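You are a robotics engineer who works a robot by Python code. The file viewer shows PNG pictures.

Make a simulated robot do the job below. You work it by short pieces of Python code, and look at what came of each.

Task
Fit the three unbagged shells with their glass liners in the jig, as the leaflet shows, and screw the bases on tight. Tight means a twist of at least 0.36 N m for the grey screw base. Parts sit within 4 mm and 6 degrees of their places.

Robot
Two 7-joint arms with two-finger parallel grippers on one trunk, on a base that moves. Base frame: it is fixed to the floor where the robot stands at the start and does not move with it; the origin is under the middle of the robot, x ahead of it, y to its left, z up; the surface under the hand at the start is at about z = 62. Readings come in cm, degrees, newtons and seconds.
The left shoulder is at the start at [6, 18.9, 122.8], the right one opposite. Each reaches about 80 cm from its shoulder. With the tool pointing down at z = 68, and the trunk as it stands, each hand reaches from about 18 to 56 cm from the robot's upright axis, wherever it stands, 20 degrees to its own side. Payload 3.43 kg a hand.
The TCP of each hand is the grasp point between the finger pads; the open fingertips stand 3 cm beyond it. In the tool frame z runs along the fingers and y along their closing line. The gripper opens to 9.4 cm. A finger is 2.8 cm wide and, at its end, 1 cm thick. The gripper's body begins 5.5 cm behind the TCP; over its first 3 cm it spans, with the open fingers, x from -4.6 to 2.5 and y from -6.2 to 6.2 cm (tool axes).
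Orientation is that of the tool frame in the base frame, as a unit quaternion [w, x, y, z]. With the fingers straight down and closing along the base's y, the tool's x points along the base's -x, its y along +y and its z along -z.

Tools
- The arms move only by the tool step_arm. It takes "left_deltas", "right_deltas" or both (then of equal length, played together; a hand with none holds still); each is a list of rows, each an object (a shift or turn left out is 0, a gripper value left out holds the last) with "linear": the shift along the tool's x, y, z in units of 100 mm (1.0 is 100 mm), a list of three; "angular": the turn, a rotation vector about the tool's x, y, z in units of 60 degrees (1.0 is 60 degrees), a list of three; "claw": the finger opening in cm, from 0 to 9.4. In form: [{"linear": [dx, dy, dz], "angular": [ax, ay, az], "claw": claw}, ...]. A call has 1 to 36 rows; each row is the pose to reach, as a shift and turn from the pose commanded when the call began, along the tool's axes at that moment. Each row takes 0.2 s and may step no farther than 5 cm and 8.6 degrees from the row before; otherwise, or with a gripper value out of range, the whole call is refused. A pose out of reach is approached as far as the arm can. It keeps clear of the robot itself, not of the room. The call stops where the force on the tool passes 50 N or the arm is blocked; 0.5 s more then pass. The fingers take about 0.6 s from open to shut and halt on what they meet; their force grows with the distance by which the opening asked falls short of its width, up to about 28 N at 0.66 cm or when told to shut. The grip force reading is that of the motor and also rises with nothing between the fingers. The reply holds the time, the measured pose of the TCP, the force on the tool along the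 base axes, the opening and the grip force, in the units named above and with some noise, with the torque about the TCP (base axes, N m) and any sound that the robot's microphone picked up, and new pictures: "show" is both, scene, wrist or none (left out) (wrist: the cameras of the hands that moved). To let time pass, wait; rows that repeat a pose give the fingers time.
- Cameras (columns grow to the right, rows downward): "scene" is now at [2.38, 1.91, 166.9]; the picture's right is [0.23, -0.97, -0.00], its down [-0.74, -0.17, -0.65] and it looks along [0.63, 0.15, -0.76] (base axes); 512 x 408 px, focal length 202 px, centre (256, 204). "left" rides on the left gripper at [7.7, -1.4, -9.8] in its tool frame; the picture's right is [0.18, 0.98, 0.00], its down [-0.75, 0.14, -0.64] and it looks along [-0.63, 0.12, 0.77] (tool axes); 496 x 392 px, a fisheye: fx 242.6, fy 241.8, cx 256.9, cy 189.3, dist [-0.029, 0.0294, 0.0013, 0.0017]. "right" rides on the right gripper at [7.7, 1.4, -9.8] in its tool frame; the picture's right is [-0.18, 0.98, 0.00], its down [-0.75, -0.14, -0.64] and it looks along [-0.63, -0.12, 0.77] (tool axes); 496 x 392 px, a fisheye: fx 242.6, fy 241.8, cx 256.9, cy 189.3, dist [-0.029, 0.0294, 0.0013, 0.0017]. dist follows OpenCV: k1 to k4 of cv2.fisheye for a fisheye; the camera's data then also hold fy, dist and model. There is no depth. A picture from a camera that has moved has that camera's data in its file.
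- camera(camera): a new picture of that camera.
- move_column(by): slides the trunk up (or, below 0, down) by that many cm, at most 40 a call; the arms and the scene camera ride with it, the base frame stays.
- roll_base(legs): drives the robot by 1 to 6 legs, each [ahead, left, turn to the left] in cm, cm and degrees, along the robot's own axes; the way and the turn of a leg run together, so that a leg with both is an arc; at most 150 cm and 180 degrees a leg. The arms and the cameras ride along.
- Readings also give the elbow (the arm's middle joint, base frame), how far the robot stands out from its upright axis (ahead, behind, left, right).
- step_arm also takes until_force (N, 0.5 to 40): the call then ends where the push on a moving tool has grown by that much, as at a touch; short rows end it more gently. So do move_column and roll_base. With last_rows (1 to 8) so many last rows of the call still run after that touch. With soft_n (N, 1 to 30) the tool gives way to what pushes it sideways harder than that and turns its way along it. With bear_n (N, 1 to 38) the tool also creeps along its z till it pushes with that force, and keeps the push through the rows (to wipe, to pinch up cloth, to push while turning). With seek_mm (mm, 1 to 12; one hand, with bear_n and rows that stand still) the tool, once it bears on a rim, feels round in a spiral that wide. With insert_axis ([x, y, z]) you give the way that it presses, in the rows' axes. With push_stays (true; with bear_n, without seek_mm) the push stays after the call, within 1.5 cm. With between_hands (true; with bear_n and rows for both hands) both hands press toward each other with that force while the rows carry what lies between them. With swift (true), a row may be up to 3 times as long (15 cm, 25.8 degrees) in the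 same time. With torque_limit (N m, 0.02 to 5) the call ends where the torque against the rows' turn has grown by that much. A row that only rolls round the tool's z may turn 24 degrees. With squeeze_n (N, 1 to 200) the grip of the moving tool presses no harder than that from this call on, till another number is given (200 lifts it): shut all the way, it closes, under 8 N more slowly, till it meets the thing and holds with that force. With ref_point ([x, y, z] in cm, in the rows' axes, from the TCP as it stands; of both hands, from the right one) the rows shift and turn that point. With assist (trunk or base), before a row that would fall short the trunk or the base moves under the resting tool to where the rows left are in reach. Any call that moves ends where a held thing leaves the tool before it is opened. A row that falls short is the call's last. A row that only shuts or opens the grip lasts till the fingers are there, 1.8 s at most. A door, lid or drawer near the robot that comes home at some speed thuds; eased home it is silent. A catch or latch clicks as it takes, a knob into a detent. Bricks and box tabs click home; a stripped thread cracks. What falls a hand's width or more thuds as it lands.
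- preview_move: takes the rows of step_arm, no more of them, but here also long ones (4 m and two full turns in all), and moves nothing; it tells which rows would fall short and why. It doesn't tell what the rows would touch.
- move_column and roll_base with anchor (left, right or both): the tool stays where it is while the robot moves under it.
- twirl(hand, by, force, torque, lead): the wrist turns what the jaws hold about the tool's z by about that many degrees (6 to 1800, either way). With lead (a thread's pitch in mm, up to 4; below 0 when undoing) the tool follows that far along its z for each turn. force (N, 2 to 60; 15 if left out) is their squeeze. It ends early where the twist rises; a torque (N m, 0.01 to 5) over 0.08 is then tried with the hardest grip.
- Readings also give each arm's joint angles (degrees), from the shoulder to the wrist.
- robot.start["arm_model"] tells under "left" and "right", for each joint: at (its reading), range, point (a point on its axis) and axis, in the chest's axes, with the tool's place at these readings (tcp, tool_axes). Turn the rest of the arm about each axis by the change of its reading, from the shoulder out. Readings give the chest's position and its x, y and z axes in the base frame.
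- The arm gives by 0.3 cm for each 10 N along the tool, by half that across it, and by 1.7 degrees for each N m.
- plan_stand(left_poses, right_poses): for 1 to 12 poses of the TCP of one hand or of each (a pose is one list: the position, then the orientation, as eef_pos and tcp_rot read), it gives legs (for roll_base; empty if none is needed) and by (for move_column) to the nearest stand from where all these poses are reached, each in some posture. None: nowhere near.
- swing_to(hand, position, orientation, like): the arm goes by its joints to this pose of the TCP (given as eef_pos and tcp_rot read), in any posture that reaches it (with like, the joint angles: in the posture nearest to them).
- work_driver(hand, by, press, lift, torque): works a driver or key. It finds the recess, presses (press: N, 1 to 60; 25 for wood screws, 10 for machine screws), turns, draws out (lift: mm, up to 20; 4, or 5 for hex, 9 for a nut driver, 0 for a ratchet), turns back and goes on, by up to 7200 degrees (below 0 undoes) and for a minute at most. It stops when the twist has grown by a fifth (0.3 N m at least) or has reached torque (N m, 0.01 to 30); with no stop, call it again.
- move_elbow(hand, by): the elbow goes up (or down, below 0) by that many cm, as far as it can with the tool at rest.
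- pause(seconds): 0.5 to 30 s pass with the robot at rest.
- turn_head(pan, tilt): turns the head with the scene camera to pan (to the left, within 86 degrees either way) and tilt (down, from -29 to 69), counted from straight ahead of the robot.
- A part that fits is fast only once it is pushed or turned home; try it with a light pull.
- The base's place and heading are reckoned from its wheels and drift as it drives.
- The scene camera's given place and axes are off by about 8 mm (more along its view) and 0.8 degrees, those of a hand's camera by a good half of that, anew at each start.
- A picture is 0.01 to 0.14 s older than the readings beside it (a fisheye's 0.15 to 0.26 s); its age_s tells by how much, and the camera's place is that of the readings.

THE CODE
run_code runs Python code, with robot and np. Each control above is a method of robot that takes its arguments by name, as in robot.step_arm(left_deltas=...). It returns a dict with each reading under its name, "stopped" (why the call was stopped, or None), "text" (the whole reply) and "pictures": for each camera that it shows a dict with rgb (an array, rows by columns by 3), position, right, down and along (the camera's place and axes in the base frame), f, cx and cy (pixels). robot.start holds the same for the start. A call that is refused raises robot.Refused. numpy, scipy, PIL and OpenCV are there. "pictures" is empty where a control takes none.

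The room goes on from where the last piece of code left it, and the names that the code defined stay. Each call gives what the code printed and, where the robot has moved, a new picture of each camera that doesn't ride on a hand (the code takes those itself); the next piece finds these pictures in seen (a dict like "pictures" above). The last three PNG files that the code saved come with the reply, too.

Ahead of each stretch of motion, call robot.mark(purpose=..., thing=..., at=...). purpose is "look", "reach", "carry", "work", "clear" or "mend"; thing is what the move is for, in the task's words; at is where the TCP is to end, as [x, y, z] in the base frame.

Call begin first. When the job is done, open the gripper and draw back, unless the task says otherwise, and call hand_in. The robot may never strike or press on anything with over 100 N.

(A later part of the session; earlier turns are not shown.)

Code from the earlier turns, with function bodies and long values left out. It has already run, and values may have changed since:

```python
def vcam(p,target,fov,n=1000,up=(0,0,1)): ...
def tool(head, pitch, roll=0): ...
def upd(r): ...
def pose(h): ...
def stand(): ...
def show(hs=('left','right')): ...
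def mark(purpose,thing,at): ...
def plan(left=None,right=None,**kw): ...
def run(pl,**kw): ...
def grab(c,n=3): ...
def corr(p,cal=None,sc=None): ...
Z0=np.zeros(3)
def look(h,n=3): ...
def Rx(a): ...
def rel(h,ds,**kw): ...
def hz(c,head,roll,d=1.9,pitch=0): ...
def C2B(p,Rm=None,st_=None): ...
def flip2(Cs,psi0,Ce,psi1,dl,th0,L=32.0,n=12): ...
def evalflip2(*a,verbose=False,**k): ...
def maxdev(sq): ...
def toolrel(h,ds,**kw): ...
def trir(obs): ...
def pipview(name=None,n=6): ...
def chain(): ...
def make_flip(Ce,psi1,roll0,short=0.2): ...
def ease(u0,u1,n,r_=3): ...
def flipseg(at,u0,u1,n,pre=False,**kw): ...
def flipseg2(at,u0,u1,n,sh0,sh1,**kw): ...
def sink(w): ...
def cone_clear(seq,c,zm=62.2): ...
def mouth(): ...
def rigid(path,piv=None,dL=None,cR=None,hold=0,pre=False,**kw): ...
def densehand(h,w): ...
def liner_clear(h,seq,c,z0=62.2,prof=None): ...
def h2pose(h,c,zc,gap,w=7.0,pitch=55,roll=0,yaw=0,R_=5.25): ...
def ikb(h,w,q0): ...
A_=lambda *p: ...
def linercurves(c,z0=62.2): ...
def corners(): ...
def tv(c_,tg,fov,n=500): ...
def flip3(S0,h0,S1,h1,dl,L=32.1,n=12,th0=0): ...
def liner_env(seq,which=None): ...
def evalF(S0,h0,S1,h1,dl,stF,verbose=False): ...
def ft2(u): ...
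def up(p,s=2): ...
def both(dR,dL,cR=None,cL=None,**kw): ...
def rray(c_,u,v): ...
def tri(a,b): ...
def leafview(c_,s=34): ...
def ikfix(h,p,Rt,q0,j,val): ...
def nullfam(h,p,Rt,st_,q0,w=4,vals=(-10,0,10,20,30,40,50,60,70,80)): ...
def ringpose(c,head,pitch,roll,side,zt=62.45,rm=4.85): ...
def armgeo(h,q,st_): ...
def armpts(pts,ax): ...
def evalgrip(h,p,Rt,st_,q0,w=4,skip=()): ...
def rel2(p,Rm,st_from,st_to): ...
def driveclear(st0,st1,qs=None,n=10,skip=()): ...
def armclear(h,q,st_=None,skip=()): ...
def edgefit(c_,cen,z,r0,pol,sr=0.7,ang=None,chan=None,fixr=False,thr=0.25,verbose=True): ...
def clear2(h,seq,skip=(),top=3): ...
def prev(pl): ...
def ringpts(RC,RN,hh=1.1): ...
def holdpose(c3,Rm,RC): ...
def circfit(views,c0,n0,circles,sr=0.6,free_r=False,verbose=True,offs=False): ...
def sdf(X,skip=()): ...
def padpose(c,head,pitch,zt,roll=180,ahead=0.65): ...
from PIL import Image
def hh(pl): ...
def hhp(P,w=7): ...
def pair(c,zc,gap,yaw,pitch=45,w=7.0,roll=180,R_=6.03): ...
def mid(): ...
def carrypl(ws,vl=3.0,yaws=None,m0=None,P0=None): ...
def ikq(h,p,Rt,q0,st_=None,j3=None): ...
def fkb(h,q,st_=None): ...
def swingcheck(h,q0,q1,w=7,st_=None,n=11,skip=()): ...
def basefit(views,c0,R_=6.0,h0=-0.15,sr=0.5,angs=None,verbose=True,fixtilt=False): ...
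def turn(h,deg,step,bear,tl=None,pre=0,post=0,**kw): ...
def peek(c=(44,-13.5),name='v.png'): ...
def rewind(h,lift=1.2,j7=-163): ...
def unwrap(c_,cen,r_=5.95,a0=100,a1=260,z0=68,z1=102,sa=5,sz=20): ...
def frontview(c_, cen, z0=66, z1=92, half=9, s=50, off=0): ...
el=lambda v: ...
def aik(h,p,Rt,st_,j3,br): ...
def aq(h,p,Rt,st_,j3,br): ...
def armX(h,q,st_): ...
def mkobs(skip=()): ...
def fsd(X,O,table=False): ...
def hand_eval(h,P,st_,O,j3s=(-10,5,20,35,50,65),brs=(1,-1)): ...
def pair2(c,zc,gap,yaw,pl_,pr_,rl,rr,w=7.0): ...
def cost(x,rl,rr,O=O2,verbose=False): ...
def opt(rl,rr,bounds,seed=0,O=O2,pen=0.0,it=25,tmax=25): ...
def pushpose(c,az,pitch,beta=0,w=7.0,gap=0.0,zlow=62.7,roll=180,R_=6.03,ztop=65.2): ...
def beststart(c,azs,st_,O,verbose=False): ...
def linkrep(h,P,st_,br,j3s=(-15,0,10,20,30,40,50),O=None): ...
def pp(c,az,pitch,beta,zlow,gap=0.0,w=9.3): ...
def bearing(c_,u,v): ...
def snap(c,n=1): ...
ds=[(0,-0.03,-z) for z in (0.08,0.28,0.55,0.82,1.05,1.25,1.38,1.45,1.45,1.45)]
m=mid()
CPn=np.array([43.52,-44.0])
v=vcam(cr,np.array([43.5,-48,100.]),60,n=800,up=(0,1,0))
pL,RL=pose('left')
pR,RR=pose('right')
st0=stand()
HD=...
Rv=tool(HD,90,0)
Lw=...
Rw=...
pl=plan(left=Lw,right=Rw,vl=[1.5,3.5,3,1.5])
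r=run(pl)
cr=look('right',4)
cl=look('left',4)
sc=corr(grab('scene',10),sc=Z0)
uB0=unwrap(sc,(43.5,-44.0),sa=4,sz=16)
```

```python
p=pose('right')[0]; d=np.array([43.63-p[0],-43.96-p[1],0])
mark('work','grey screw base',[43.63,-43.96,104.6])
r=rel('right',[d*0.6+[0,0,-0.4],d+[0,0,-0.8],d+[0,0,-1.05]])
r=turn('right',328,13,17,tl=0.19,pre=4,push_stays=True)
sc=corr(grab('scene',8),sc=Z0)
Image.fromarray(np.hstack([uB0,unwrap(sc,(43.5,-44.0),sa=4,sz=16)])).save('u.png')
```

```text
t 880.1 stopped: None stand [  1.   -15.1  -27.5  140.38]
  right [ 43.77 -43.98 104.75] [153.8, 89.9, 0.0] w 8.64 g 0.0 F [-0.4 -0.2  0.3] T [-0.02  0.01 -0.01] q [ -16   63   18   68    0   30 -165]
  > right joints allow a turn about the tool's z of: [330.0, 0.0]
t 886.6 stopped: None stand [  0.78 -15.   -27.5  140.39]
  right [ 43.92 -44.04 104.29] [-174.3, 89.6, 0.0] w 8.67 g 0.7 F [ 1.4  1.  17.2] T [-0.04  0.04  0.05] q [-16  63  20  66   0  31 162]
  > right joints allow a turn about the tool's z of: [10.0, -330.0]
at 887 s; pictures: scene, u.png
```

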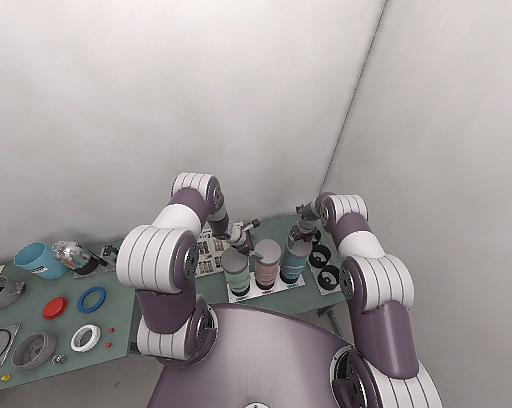

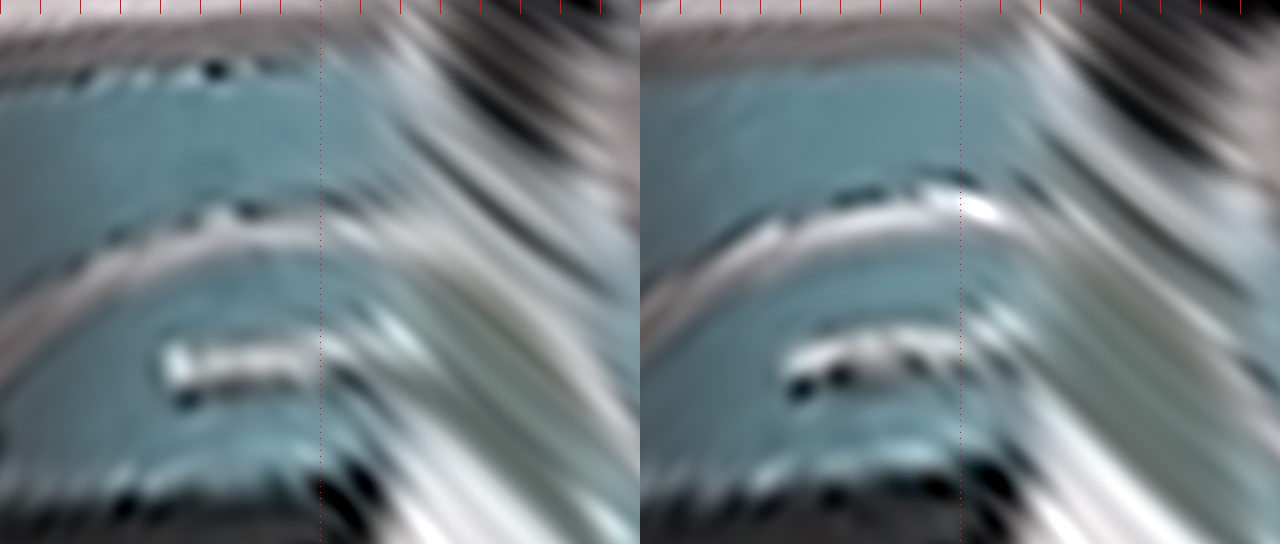

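```python
r=rewind('right',lift=1.35,j7=-166)
r=turn('right',288,12,20,tl=0.17,pre=3,push_stays=True)
sc=corr(grab('scene',8),sc=Z0); uB1=unwrap(sc,(43.5,-44.0),sa=4,sz=16)
Image.fromarray(np.hstack([uB0,uB1])).save('u.png')
```

```text
t 890.4 stopped: None stand [  0.73 -14.99 -27.5  140.41]
  right [ 43.5  -43.68 104.34] [154.4, 90.0, 0.0] w 8.62 g 0.0 F [-1.9 -0.9  5.1] T [0.02 0.1  0.03] q [ -16   62   22   65    0   31 -166]
  > right joints allow a turn about the tool's z of: [330.0, 0.0]
t 896.8 stopped: stopped in row 27 (right hand): the torque grew by the amount asked; the commanded pose is now the measured one stand [  0.94 -15.04 -27.5  140.44]
  right [ 43.85 -43.91 104.03] [-131.7, 89.9, 0.0] w 8.61 g 0.1 F [-1.1 -1.2  1.8] T [-0.04 -0.05 -0.05] q [-16  62  23  63   0  32 120]
  > right joints allow a turn about the tool's z of: [50.0, -290.0] / stopped in row 27 (right hand): the torque grew by the amount asked; the commanded pose is now the measured one
at 897 s; pictures: scene, u.png
```

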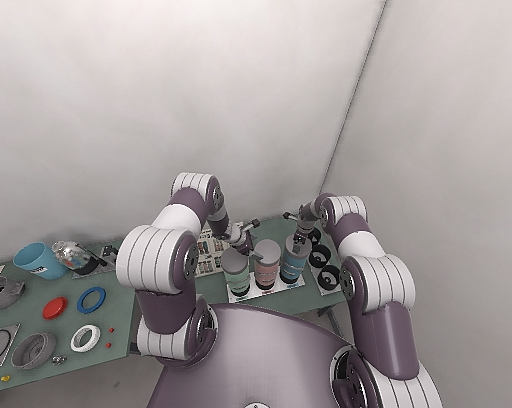

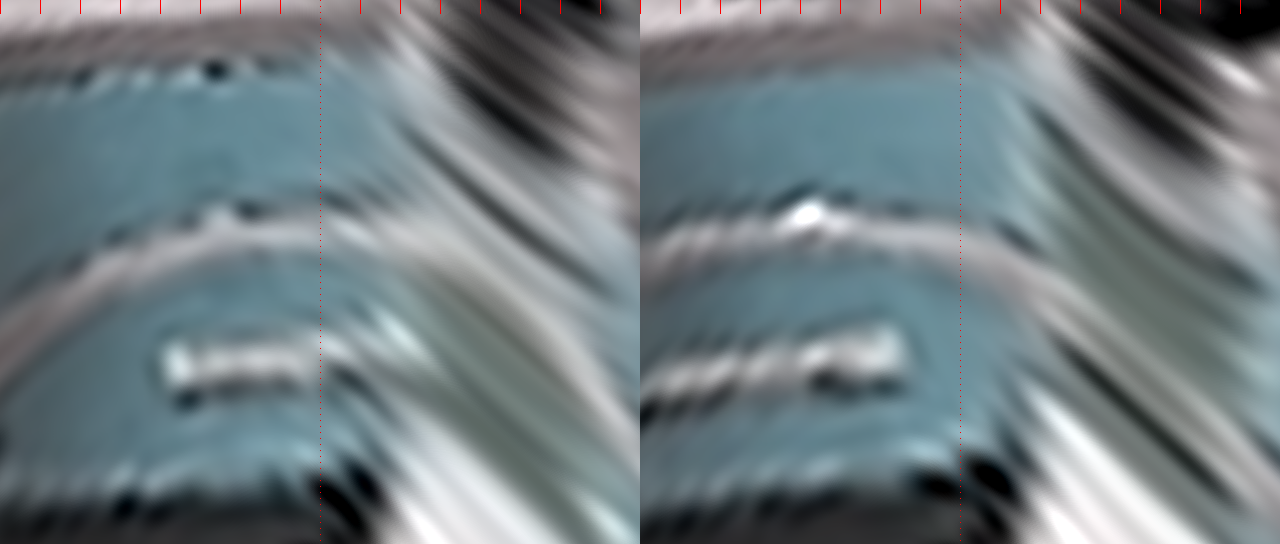

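```python
r=turn('right',24,3,37,pre=5,post=2,push_stays=True)
print([l for l in r['text'].split('\n') if 'right_torque' in l or 'heard' in l or 'right_mean' in l])
sc=corr(grab('scene',8),sc=Z0); uB2=unwrap(sc,(43.5,-44.0),sa=4,sz=16)
Image.fromarray(np.hstack([uB1,uB2])).save('u.png')
```

```text
t 900.2 stopped: None stand [  0.39 -14.66 -27.5  140.41]
  right [ 44.01 -43.88 104.  ] [-154.6, 89.7, -0.0] w 8.61 g 0.1 F [-5.2  0.7 36.3] T [0.09 0.38 0.38] q [-16  64  22  61   0  33 143]
  > right joints allow a turn about the tool's z of: [20.0, -310.0]
['right_mean force: [-5.36, -1.56, 36.58]', 'right_torque: [-0.04, 0.39, 0.38]']
at 900 s; pictures: scene, u.png
```

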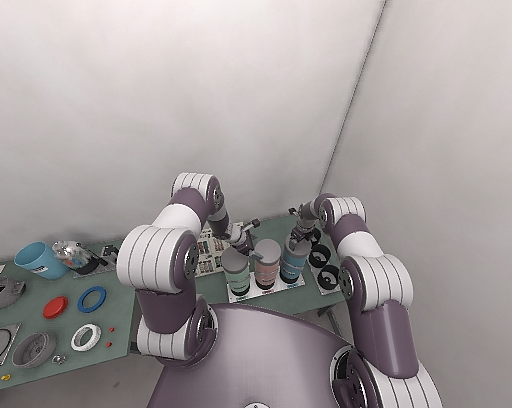

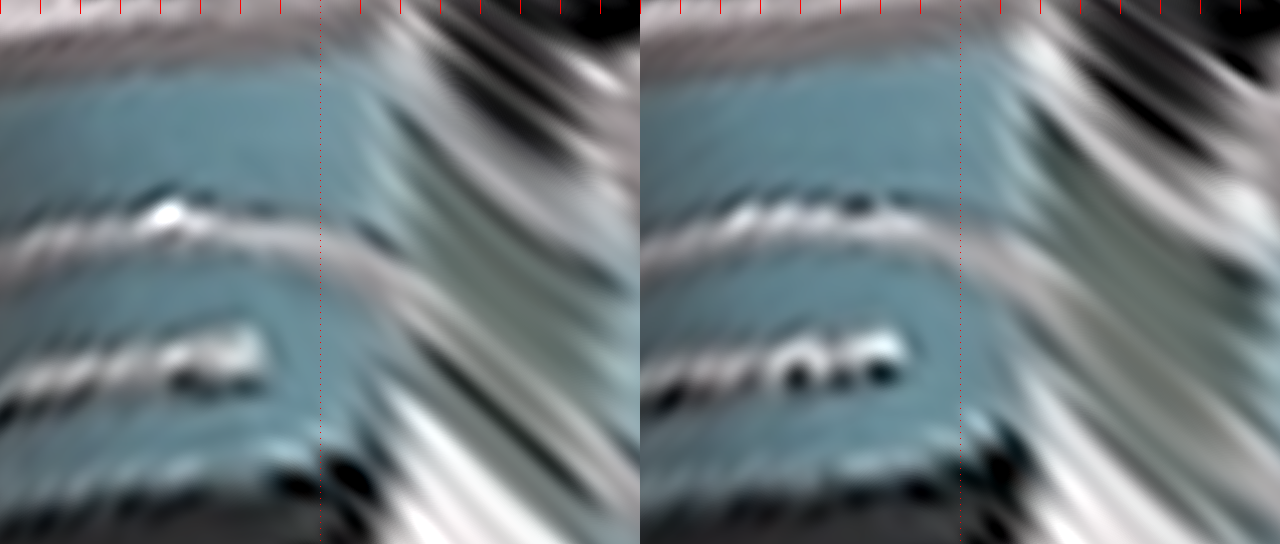

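```python
for deg in (12,5,5):
    r=turn('right',deg,2.5,37,post=2,push_stays=True)
    print([l for l in r['text'].split('\n') if 'right_torque' in l or 'heard' in l])
    if r['right_torque'][2]>0.56: break
sc=corr(grab('scene',12),sc=Z0); uB3=unwrap(sc,(43.5,-44.0),sa=4,sz=16)
Image.fromarray(np.hstack([uB2,uB3])).save('u.png')
Image.fromarray(np.hstack([frontview(sc,np.array(c),z0=52,z1=82,s=30) for c in((43.5,-44.0),)])).save('u2.png')
```

```text
t 901.8 stopped: None stand [  0.36 -14.65 -27.5  140.41]
  right [ 43.95 -43.88 104.14] [-166.6, 89.7, -0.0] w 8.61 g 0.1 F [-5.1  1.4 36.9] T [0.09 0.4  0.56] q [-16  64  22  61   0  33 155]
  > right joints allow a turn about the tool's z of: [10.0, -320.0]
['right_torque: [-0.05, 0.41, 0.56]']
t 902.9 stopped: None stand [  0.39 -14.66 -27.5  140.41]
  right [ 43.96 -43.85 104.14] [-171.4, 89.6, 0.0] w 8.61 g 0.0 F [-6.2  0.4 36.1] T [0.17 0.42 0.52] q [-16  64  22  61   0  33 160]
  > right joints allow a turn about the tool's z of: [10.0, -330.0]
['right_torque: [0.02, 0.45, 0.52]']
t 903.9 stopped: None stand [  0.34 -14.65 -27.5  140.41]
  right [ 43.77 -43.84 104.03] [-176.0, 89.8, -0.0] w 8.61 g 0.1 F [-6.2  0.4 37.3] T [0.14 0.61 0.77] q [-16  63  22  62   0  33 164]
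  > right joints allow a turn about the tool's z of: [0.0, -330.0]
['right_torque: [-0.07, 0.62, 0.77]']
view azimuth 143.0397267350901
at 904 s; pictures: scene, u.png, u2.png
```

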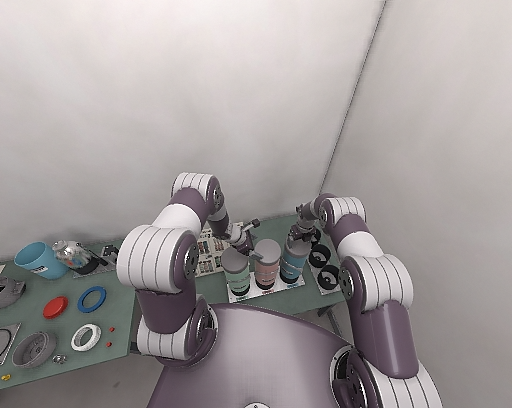

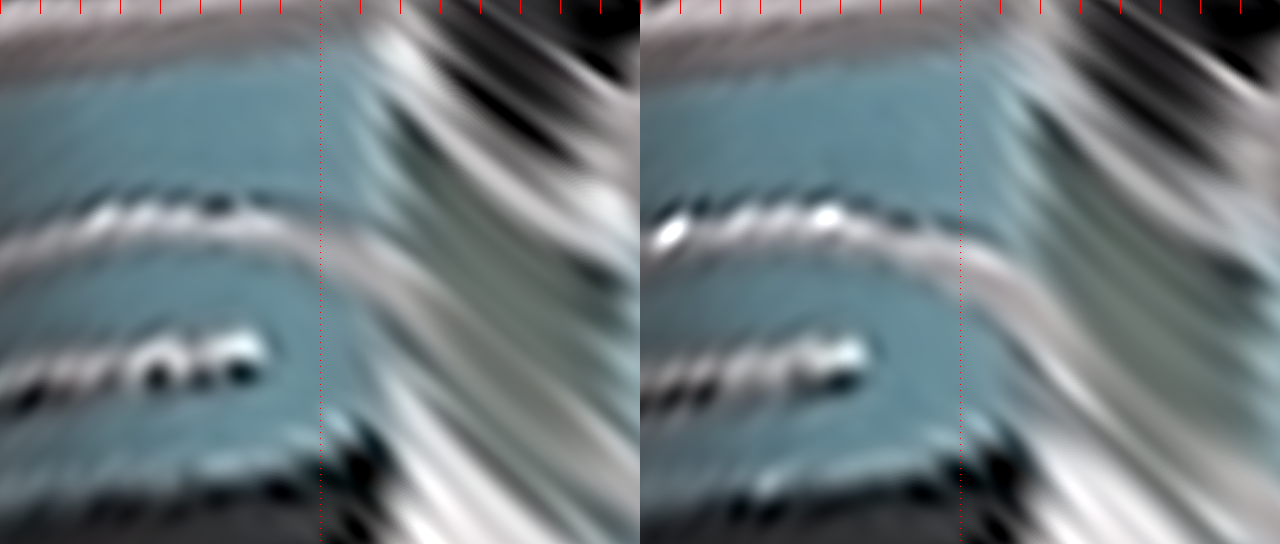

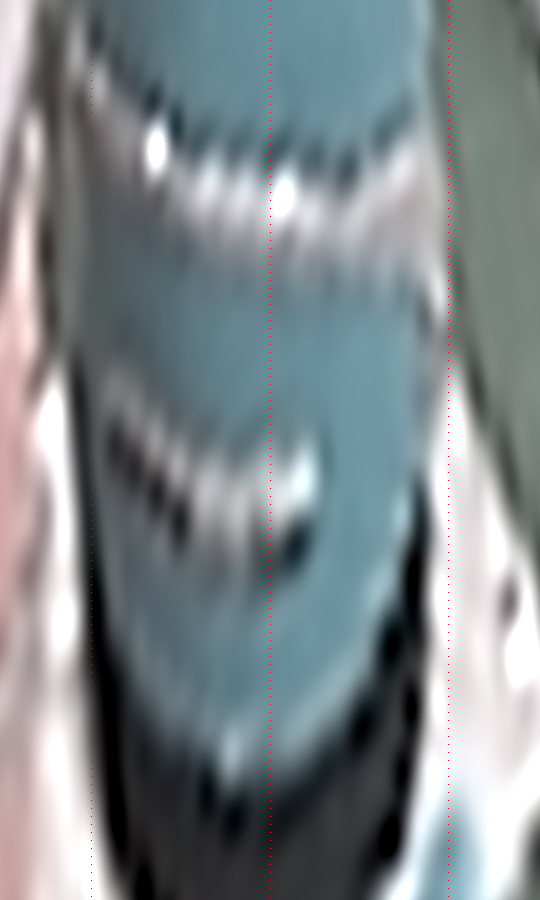

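```python
rows=[{'angular':[0,0,-a_/60],'linear':[0,0,-z_/10]} for a_,z_ in((1.5,0.1),(2.6,0.4),(2.8,0.85),(2.8,1.05))]
r=upd(robot.step_arm(right_deltas=rows)); show(['right'])
mark('work','blue shell',pose('right')[0])
r=turn('right',-52,4,10,tl=0.28,pre=2,post=1,push_stays=True)
print([l for l in r['text'].split('\n') if 'right_torque' in l or 'heard' in l])
sc=corr(grab('scene',12),sc=Z0); uB4=unwrap(sc,(43.5,-44.0),sa=4,sz=16)
Image.fromarray(np.hstack([uB0,uB4])).save('u.png')
Image.fromarray(np.hstack([frontview(sc,np.array(c),z0=52,z1=82,s=30) for c in((43.5,-14.3),(43.5,-29.1),(43.5,-44.0))])).save('u2.png')
```

```text
t 904.9 stopped: None stand [  0.68 -14.95 -27.5  140.42]
  right [ 43.96 -44.   104.14] [-174.9, 89.5, -0.0] w 8.61 g 0.1 F [-2.5  1.  16.4] T [ 0.05  0.3  -0.04] q [-16  63  23  62   0  33 163]
  > right joints allow a turn about the tool's z of: [0.0, -330.0]
t 906.9 stopped: stopped in row 6 (right hand): the torque grew by the amount asked; the commanded pose is now the measured one stand [  0.92 -15.15 -27.49 140.46]
  right [ 43.87 -43.98 104.03] [-161.9, 89.9, 0.0] w 8.62 g 0.1 F [-0.1  0.4  0.9] T [-0.07 -0.01 -0.02] q [-16  62  23  63   0  32 150]
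  > right joints allow a turn about the tool's z of: [20.0, -320.0] / stopped in row 6 (right hand): the torque grew by the amount asked; the commanded pose is now the measured one
['right_torque: [-0.06, -0.03, -0.02]']
view azimuth 180.22489235704197
view azimuth 159.4200937588501
view azimuth 142.85829823344645
at 907 s; pictures: scene, u.png, u2.png
```

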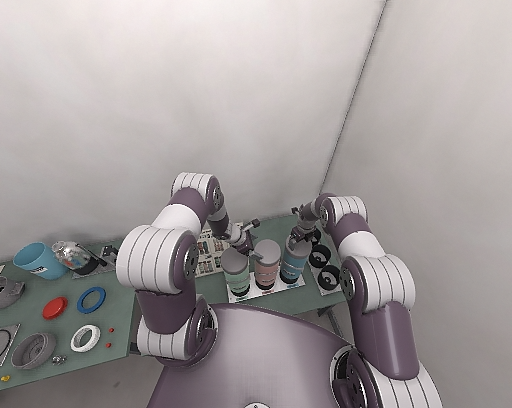

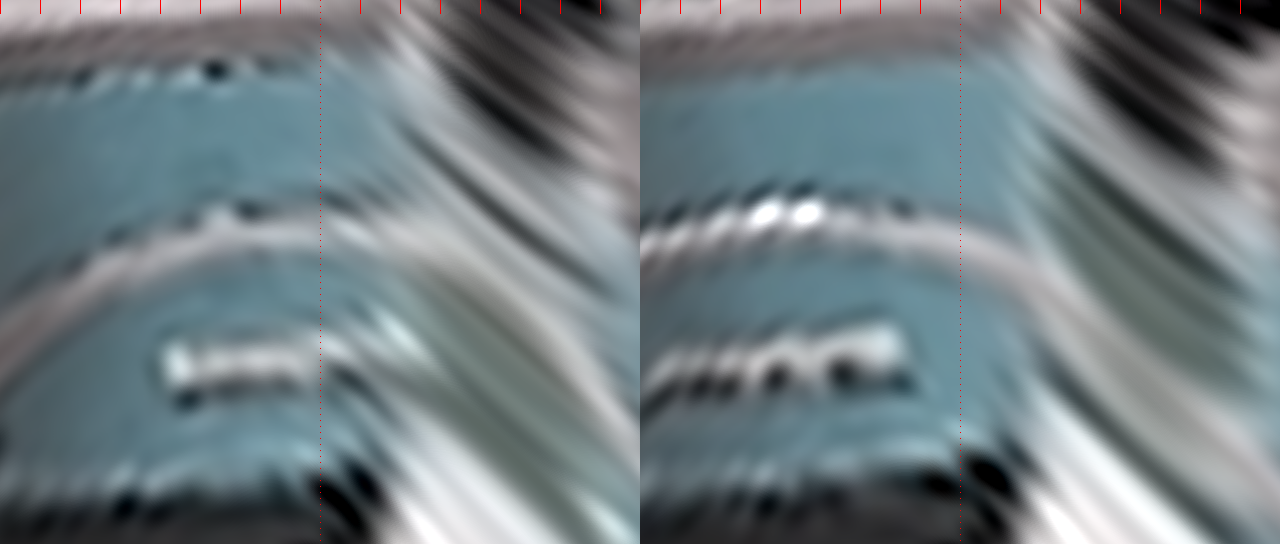

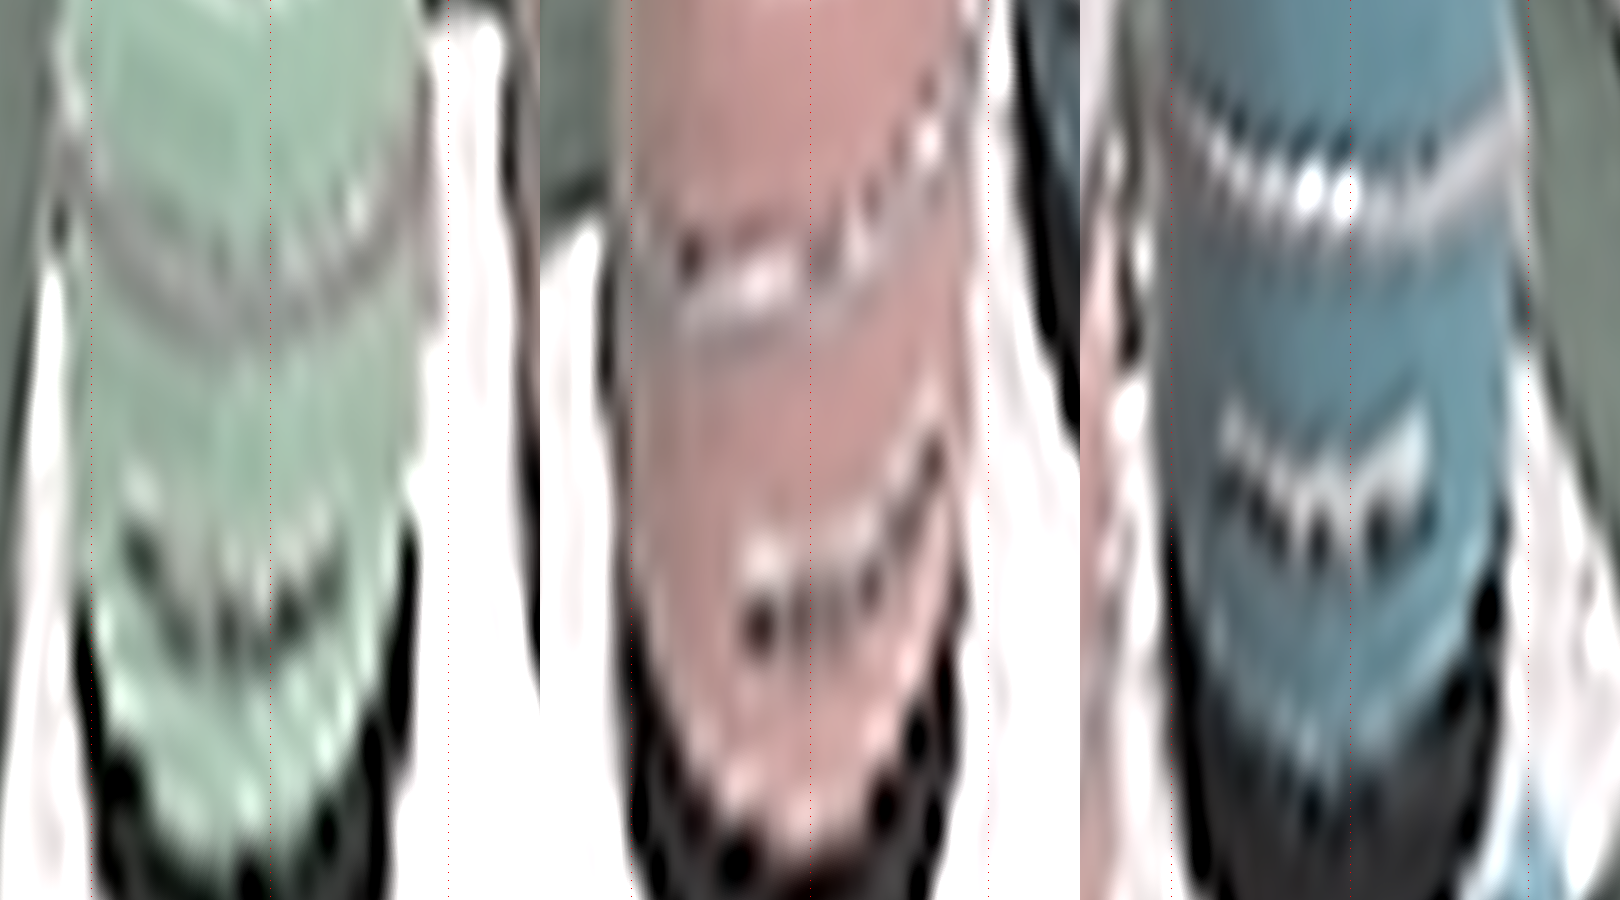

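```python
r=turn('right',-42,3.5,8,tl=0.24,pre=2,post=1,push_stays=True)
print([l for l in r['text'].split('\n') if 'right_torque' in l or 'heard' in l])
sc=corr(grab('scene',12),sc=Z0); uB5=unwrap(sc,(43.5,-44.0),sa=4,sz=16)
Image.fromarray(np.hstack([uB0,uB5])).save('u.png')
Image.fromarray(np.hstack([frontview(sc,np.array(c),z0=52,z1=82,s=30) for c in((43.5,-44.0),)])).save('u2.png')
```

```text
t 908.2 stopped: stopped in row 4 (right hand): the torque grew by the amount asked; the commanded pose is now the measured one stand [  0.92 -15.14 -27.49 140.46]
  right [ 43.97 -43.98 103.95] [-160.7, 89.7, 0.0] w 8.62 g 0.0 F [0.  0.  0.1] T [0.04 0.05 0.02] q [-16  62  23  62   0  32 149]
  > right joints allow a turn about the tool's z of: [20.0, -320.0] / stopped in row 4 (right hand): the torque grew by the amount asked; the commanded pose is now the measured one
['right_torque: [0.02, 0.06, 0.02]']
view azimuth 142.83601404656395
at 908 s; pictures: scene, u.png, u2.png
```

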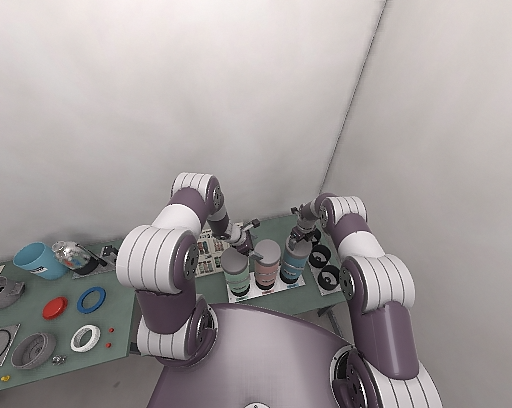

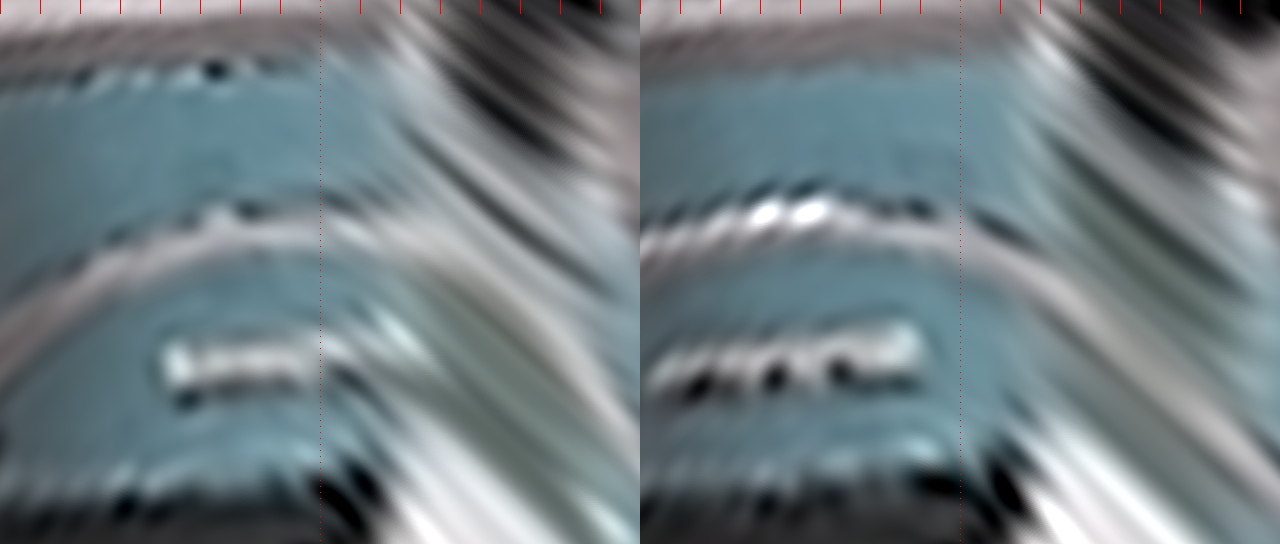

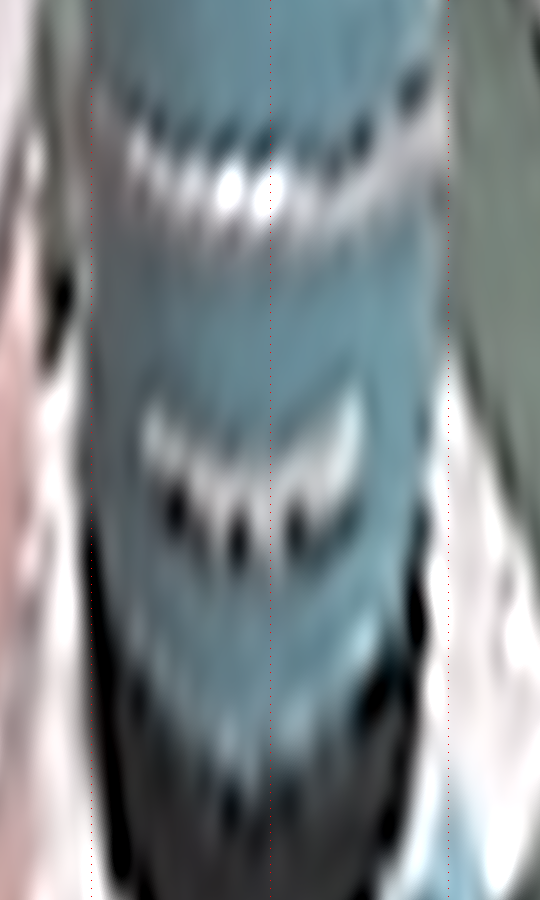

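```python
cr=look('right',3); basefit([cr],[43.8,-44.0,101.1],fixtilt=True)
p,Rt=pose('right'); cen=np.array([43.68-p[0],-43.97-p[1],0]); rows=[{},{}]
N=14
for i in range(1,N+1):
    s_=min(1,i/2,(N-i)/2); th=np.pi+2*np.pi*i/7
    d=cen*min(1,i/2)+0.3*s_*np.array([np.cos(th),np.sin(th),0]); dl=Rt.T@d/10
    rows.append({'linear':[float(dl[0]),float(dl[1]),0.0],'angular':[0,0,-38*i/N/60]})
mark('mend','blue shell',p+cen)
r=upd(robot.step_arm(right_deltas=rows,bear_n=6,push_stays=True)); show(['right'])
print([l for l in r['text'].split('\n') if 'right_torque' in l or 'heard' in l])
sc=corr(grab('scene',12),sc=Z0); uB6=unwrap(sc,(43.5,-44.0),sa=4,sz=16)
Image.fromarray(np.hstack([uB0,uB6])).save('u.png')
Image.fromarray(np.hstack([frontview(sc,np.array(c),z0=52,z1=82,s=30) for c in((43.5,-44.0),)])).save('u2.png')
```

```text
base centre [ 43.88 -43.86 100.81] tilt [0. 0.] inl 49 / 86
t 911.8 stopped: None stand [  0.86 -15.   -27.5  140.44]
  right [ 43.62 -43.93 104.05] [-122.6, 89.9, -0.0] w 8.61 g 0.0 F [-0.6  2.3  6.5] T [ 0.09 -0.   -0.05] q [-16  62  23  63   0  32 111]
  > right joints allow a turn about the tool's z of: [60.0, -280.0]
['right_torque: [0.09, 0.03, -0.05]']
view azimuth 142.8433909261079
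at 912 s; pictures: scene, u.png, u2.png
```

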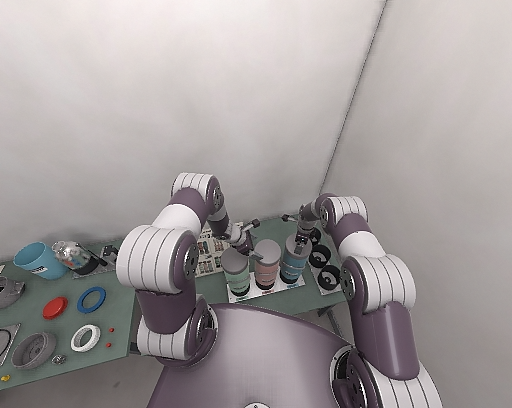

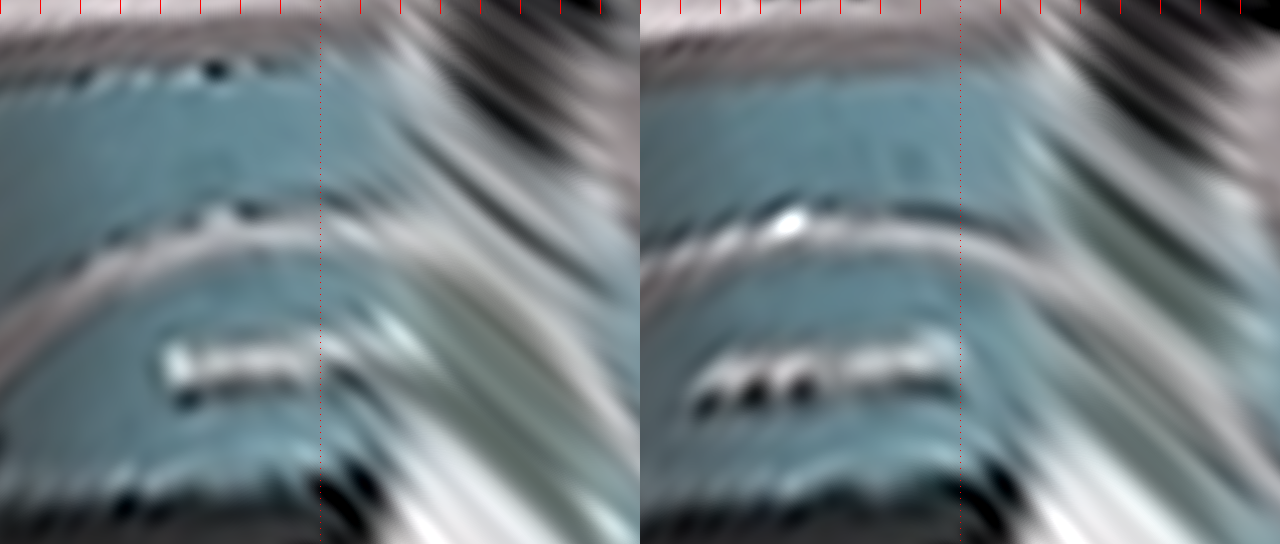

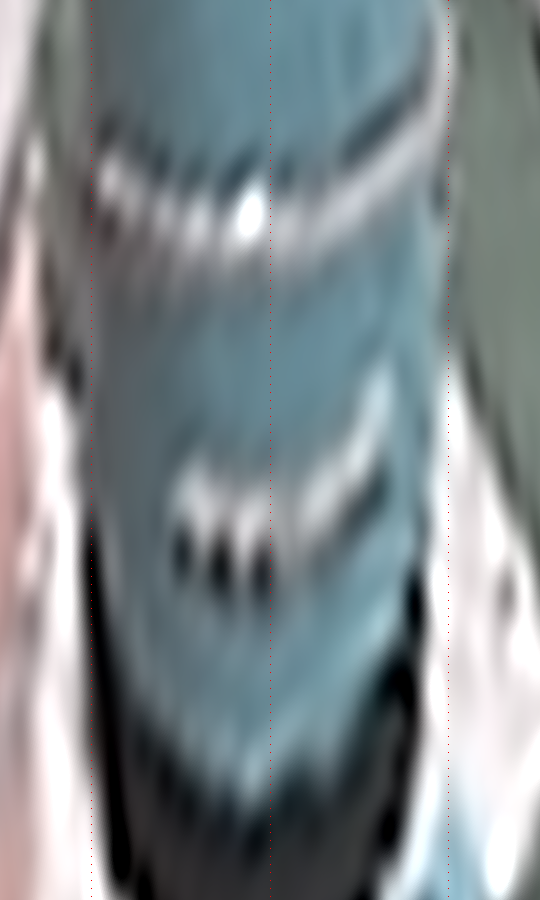

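```python
p,Rt=pose('right'); dl=Rt.T@np.array([0.08,0.14,0])/10
rows=[{'linear':[float(dl[0]),float(dl[1]),0.0],'angular':[0,0,-a_/60]} for a_ in [0,0,0]+list(np.arange(2.5,30.1,2.5))+[30]]
mark('work','blue shell',p)
r=upd(robot.step_arm(right_deltas=rows,bear_n=10,push_stays=True,torque_limit=0.38)); show(['right'])
print([l for l in r['text'].split('\n') if 'right_torque' in l or 'heard' in l])
sc=corr(grab('scene',12),sc=Z0); uB7=unwrap(sc,(43.5,-44.0),sa=4,sz=16)
Image.fromarray(np.hstack([uB0,uB6,uB7])).save('u.png')
Image.fromarray(np.hstack([frontview(sc,np.array(c),z0=52,z1=82,s=30) for c in((43.5,-44.0),)])).save('u2.png')
```

```text
t 915.1 stopped: None stand [  0.85 -15.01 -27.5  140.44]
  right [ 43.82 -43.98 104.06] [-92.9, 90.0, -0.0] w 8.62 g 0.5 F [ 0.2 -0.6  7.6] T [ 0.01 -0.04 -0.21] q [-16  62  23  63   0  32  82]
  > right joints allow a turn about the tool's z of: [90.0, -250.0]
['right_torque: [0.02, -0.04, -0.21]']
view azimuth 142.8655675885875
at 915 s; pictures: scene, u.png, u2.png
```

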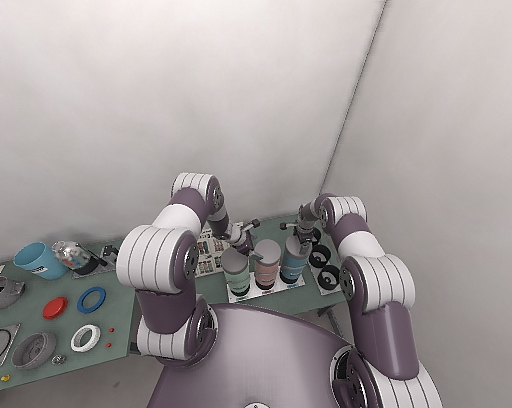

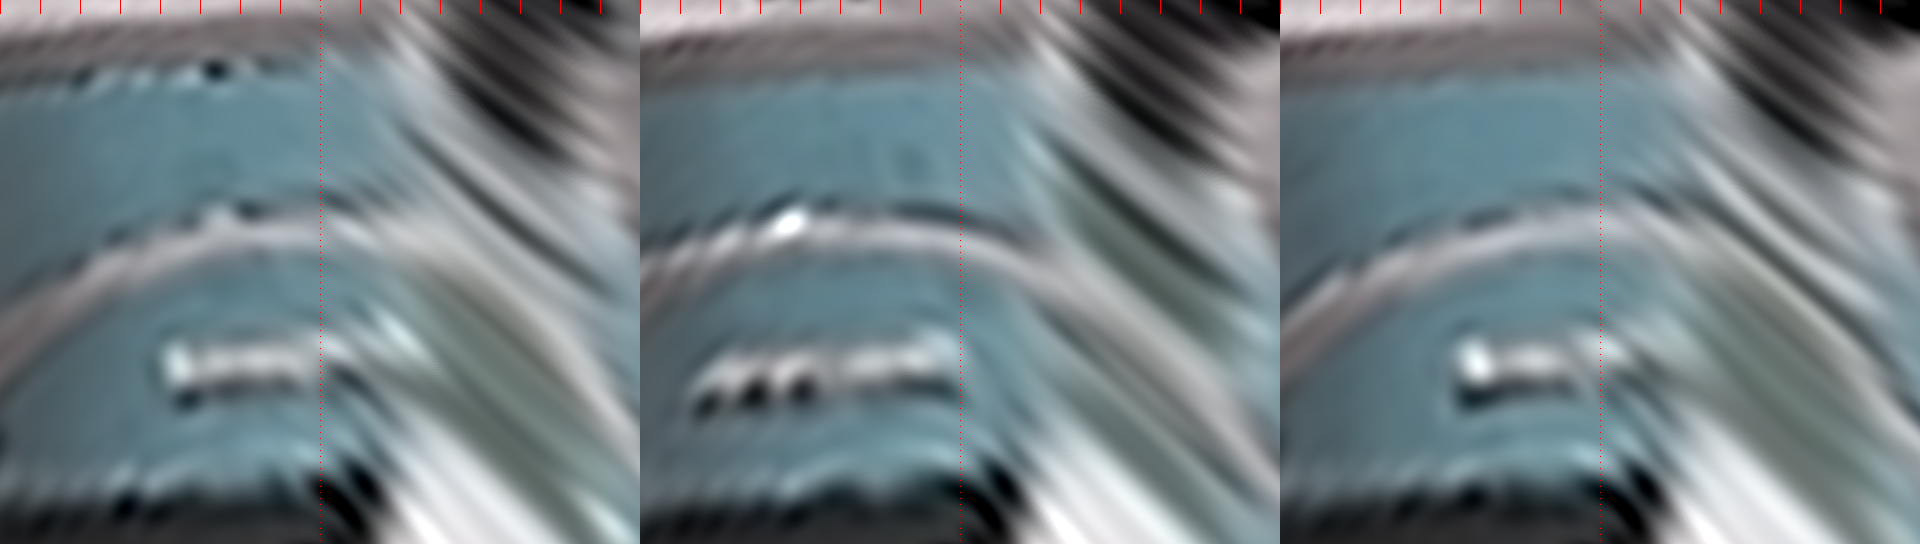

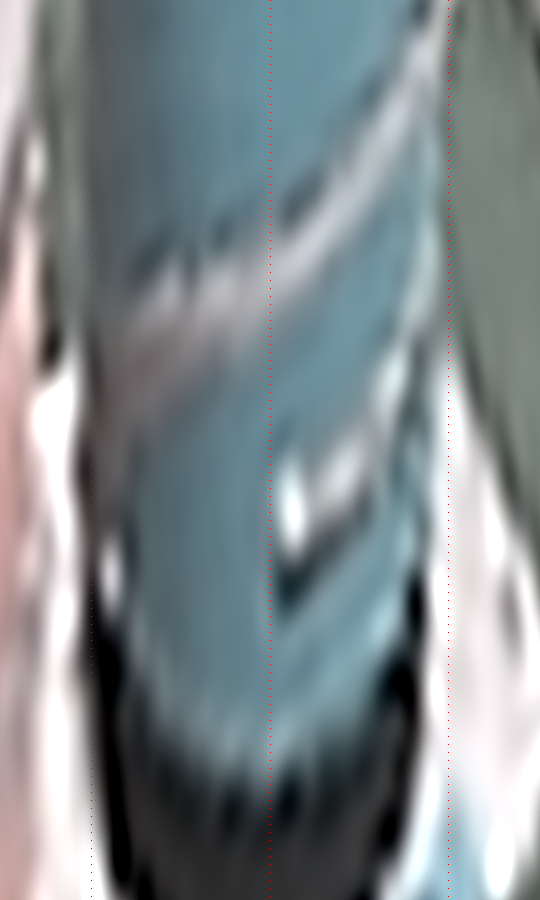

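```python
mark('work','grey screw base',pose('right')[0])
rows=[{'angular':[0,0,a_/60]} for a_ in (0.8,0.8,0.8,0.8,0.8,2,3.2,4.2,5,5,5)]
r=upd(robot.step_arm(right_deltas=rows,bear_n=37,push_stays=True)); show(['right'])
print([l for l in r['text'].split('\n') if 'right_torque' in l or 'heard' in l])
sc=corr(grab('scene',12),sc=Z0); uB8=unwrap(sc,(43.5,-44.0),sa=4,sz=16)
Image.fromarray(np.hstack([uB0,uB7,uB8])).save('u.png')
```

```text
t 917.5 stopped: None stand [  0.54 -14.82 -27.5  140.45]
  right [ 43.9  -43.73 103.98] [-96.5, 89.8, -0.0] w 8.62 g 0.1 F [-2.1 -0.3 36. ] T [0.15 0.36 0.38] q [-16  63  23  61   0  33  85]
  > right joints allow a turn about the tool's z of: [80.0, -250.0]
['right_torque: [0.02, 0.39, 0.38]']
at 918 s; pictures: scene, u.png
```

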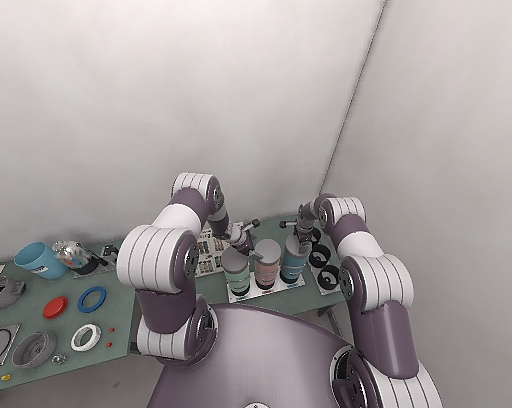

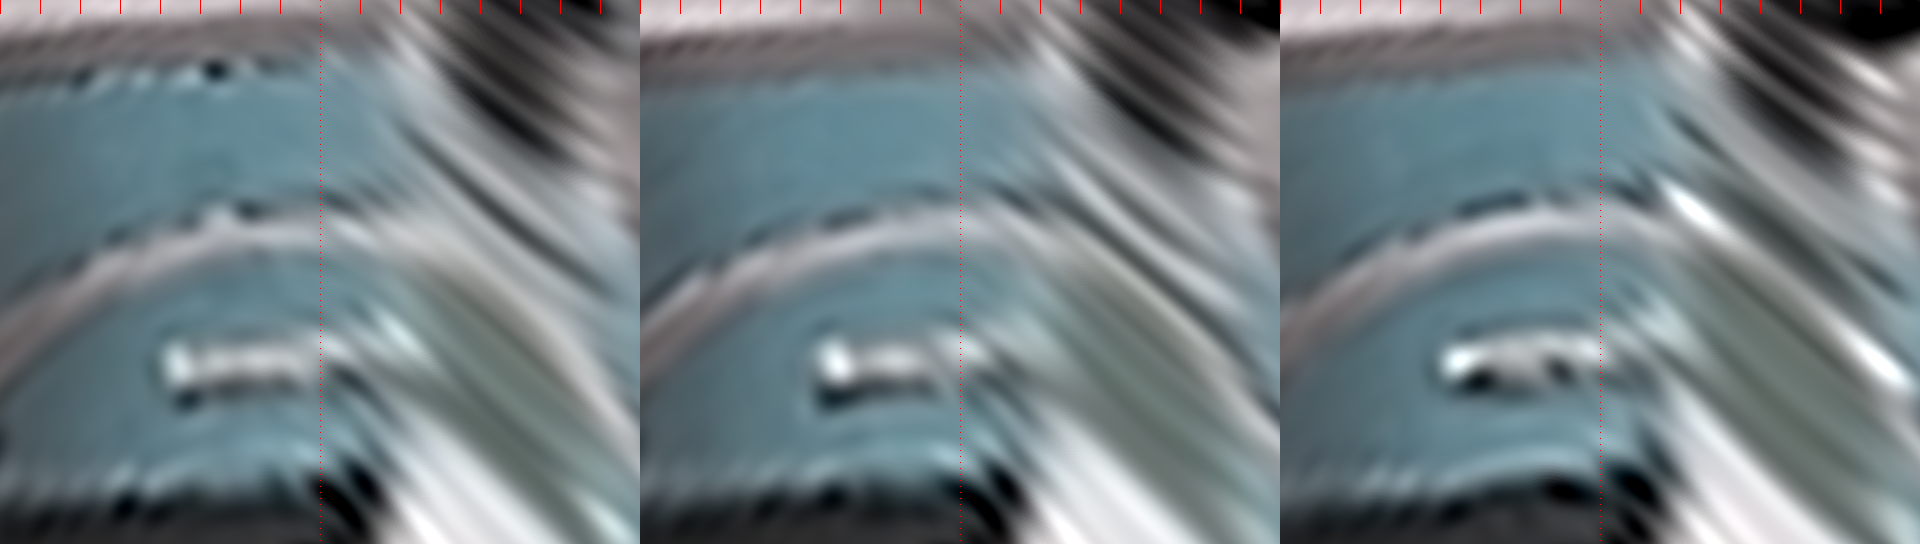

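```python
r=turn('right',2.5,1.25,37,post=1,push_stays=True)
print([l for l in r['text'].split('\n') if 'right_torque' in l or 'heard' in l])
print([round(robot.camera(camera='scene').get('right_torque',[0,0,np.nan])[2],2) for _ in range(4)])
sc=corr(grab('scene',12),sc=Z0); uB9=unwrap(sc,(43.5,-44.0),sa=4,sz=16)
Image.fromarray(np.hstack([uB0,uB8,uB9])).save('u.png')
```

```text
t 918.3 stopped: None stand [  0.56 -14.82 -27.5  140.45]
  right [ 43.92 -43.72 103.98] [-98.7, 90.0, -0.0] w 8.62 g 0.3 F [-2.  -0.9 35.8] T [0.11 0.39 0.43] q [-16  63  23  61   0  33  87]
  > right joints allow a turn about the tool's z of: [80.0, -260.0]
['right_torque: [-0.03, 0.4, 0.43]']
[nan, nan, nan, nan]
at 918 s; pictures: scene, u.png
```

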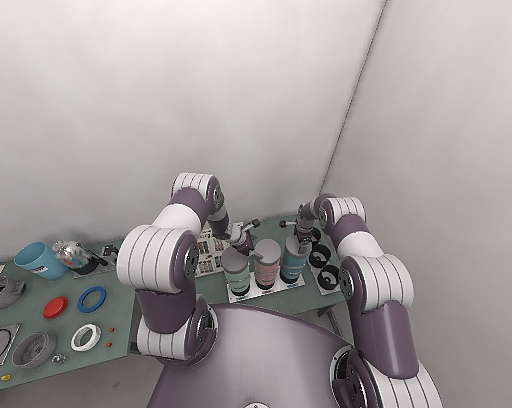

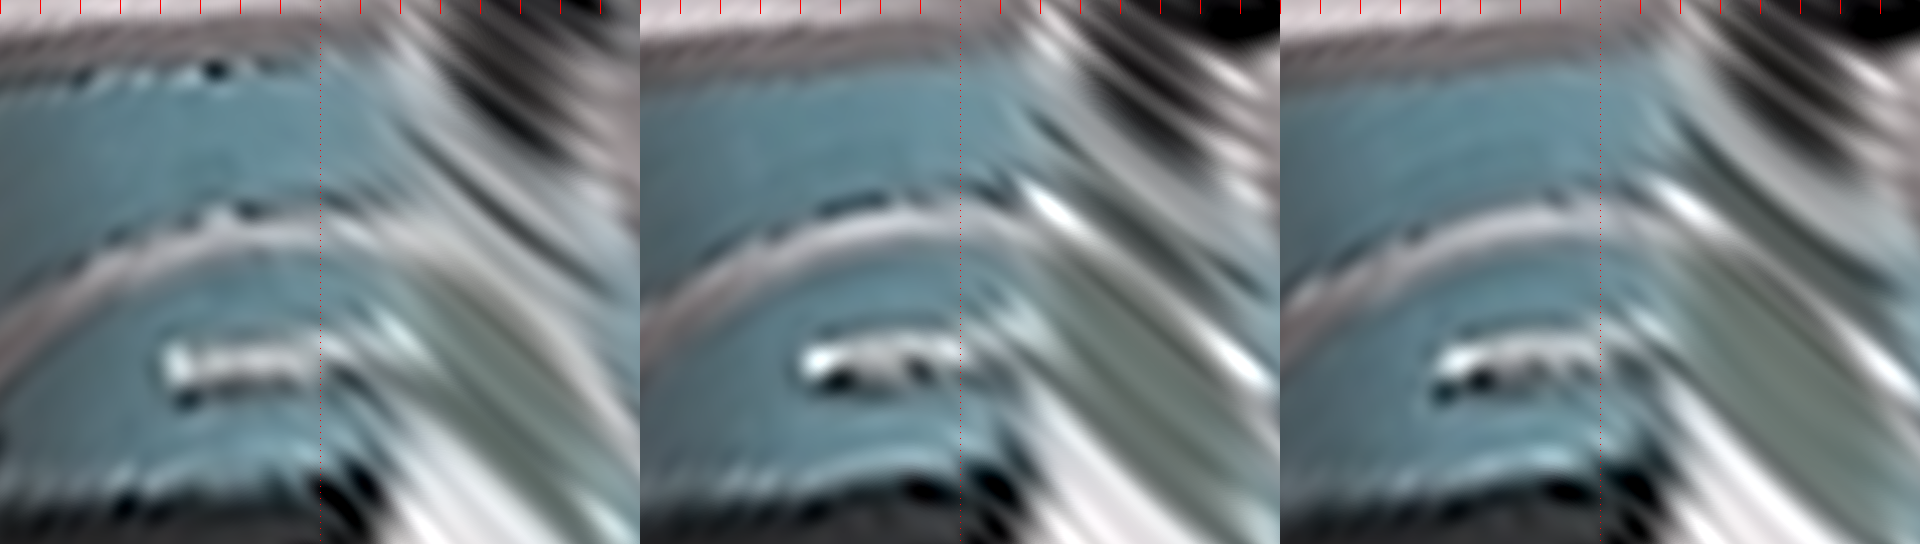

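```python
cla=look('left',5)
r=turn('right',5,1.25,37,post=1,push_stays=True)
print([l for l in r['text'].split('\n') if 'right_torque' in l or 'heard' in l])
sc=corr(grab('scene',12),sc=Z0); uB10=unwrap(sc,(43.5,-44.0),sa=4,sz=16); clb=look('left',5)
Image.fromarray(np.hstack([uB0,uB9,uB10])).save('u.png')
```

```text
t 919.7 stopped: None stand [  0.57 -14.8  -27.5  140.46]
  right [ 44.1  -43.73 104.06] [-103.7, 90.0, 0.0] w 8.62 g 0.6 F [-1.1 -0.6 36.8] T [0.15 0.4  0.54] q [-16  63  23  61   0  33  92]
  > right joints allow a turn about the tool's z of: [70.0, -260.0]
['right_torque: [0.01, 0.43, 0.54]']
at 920 s; pictures: scene, u.png
```

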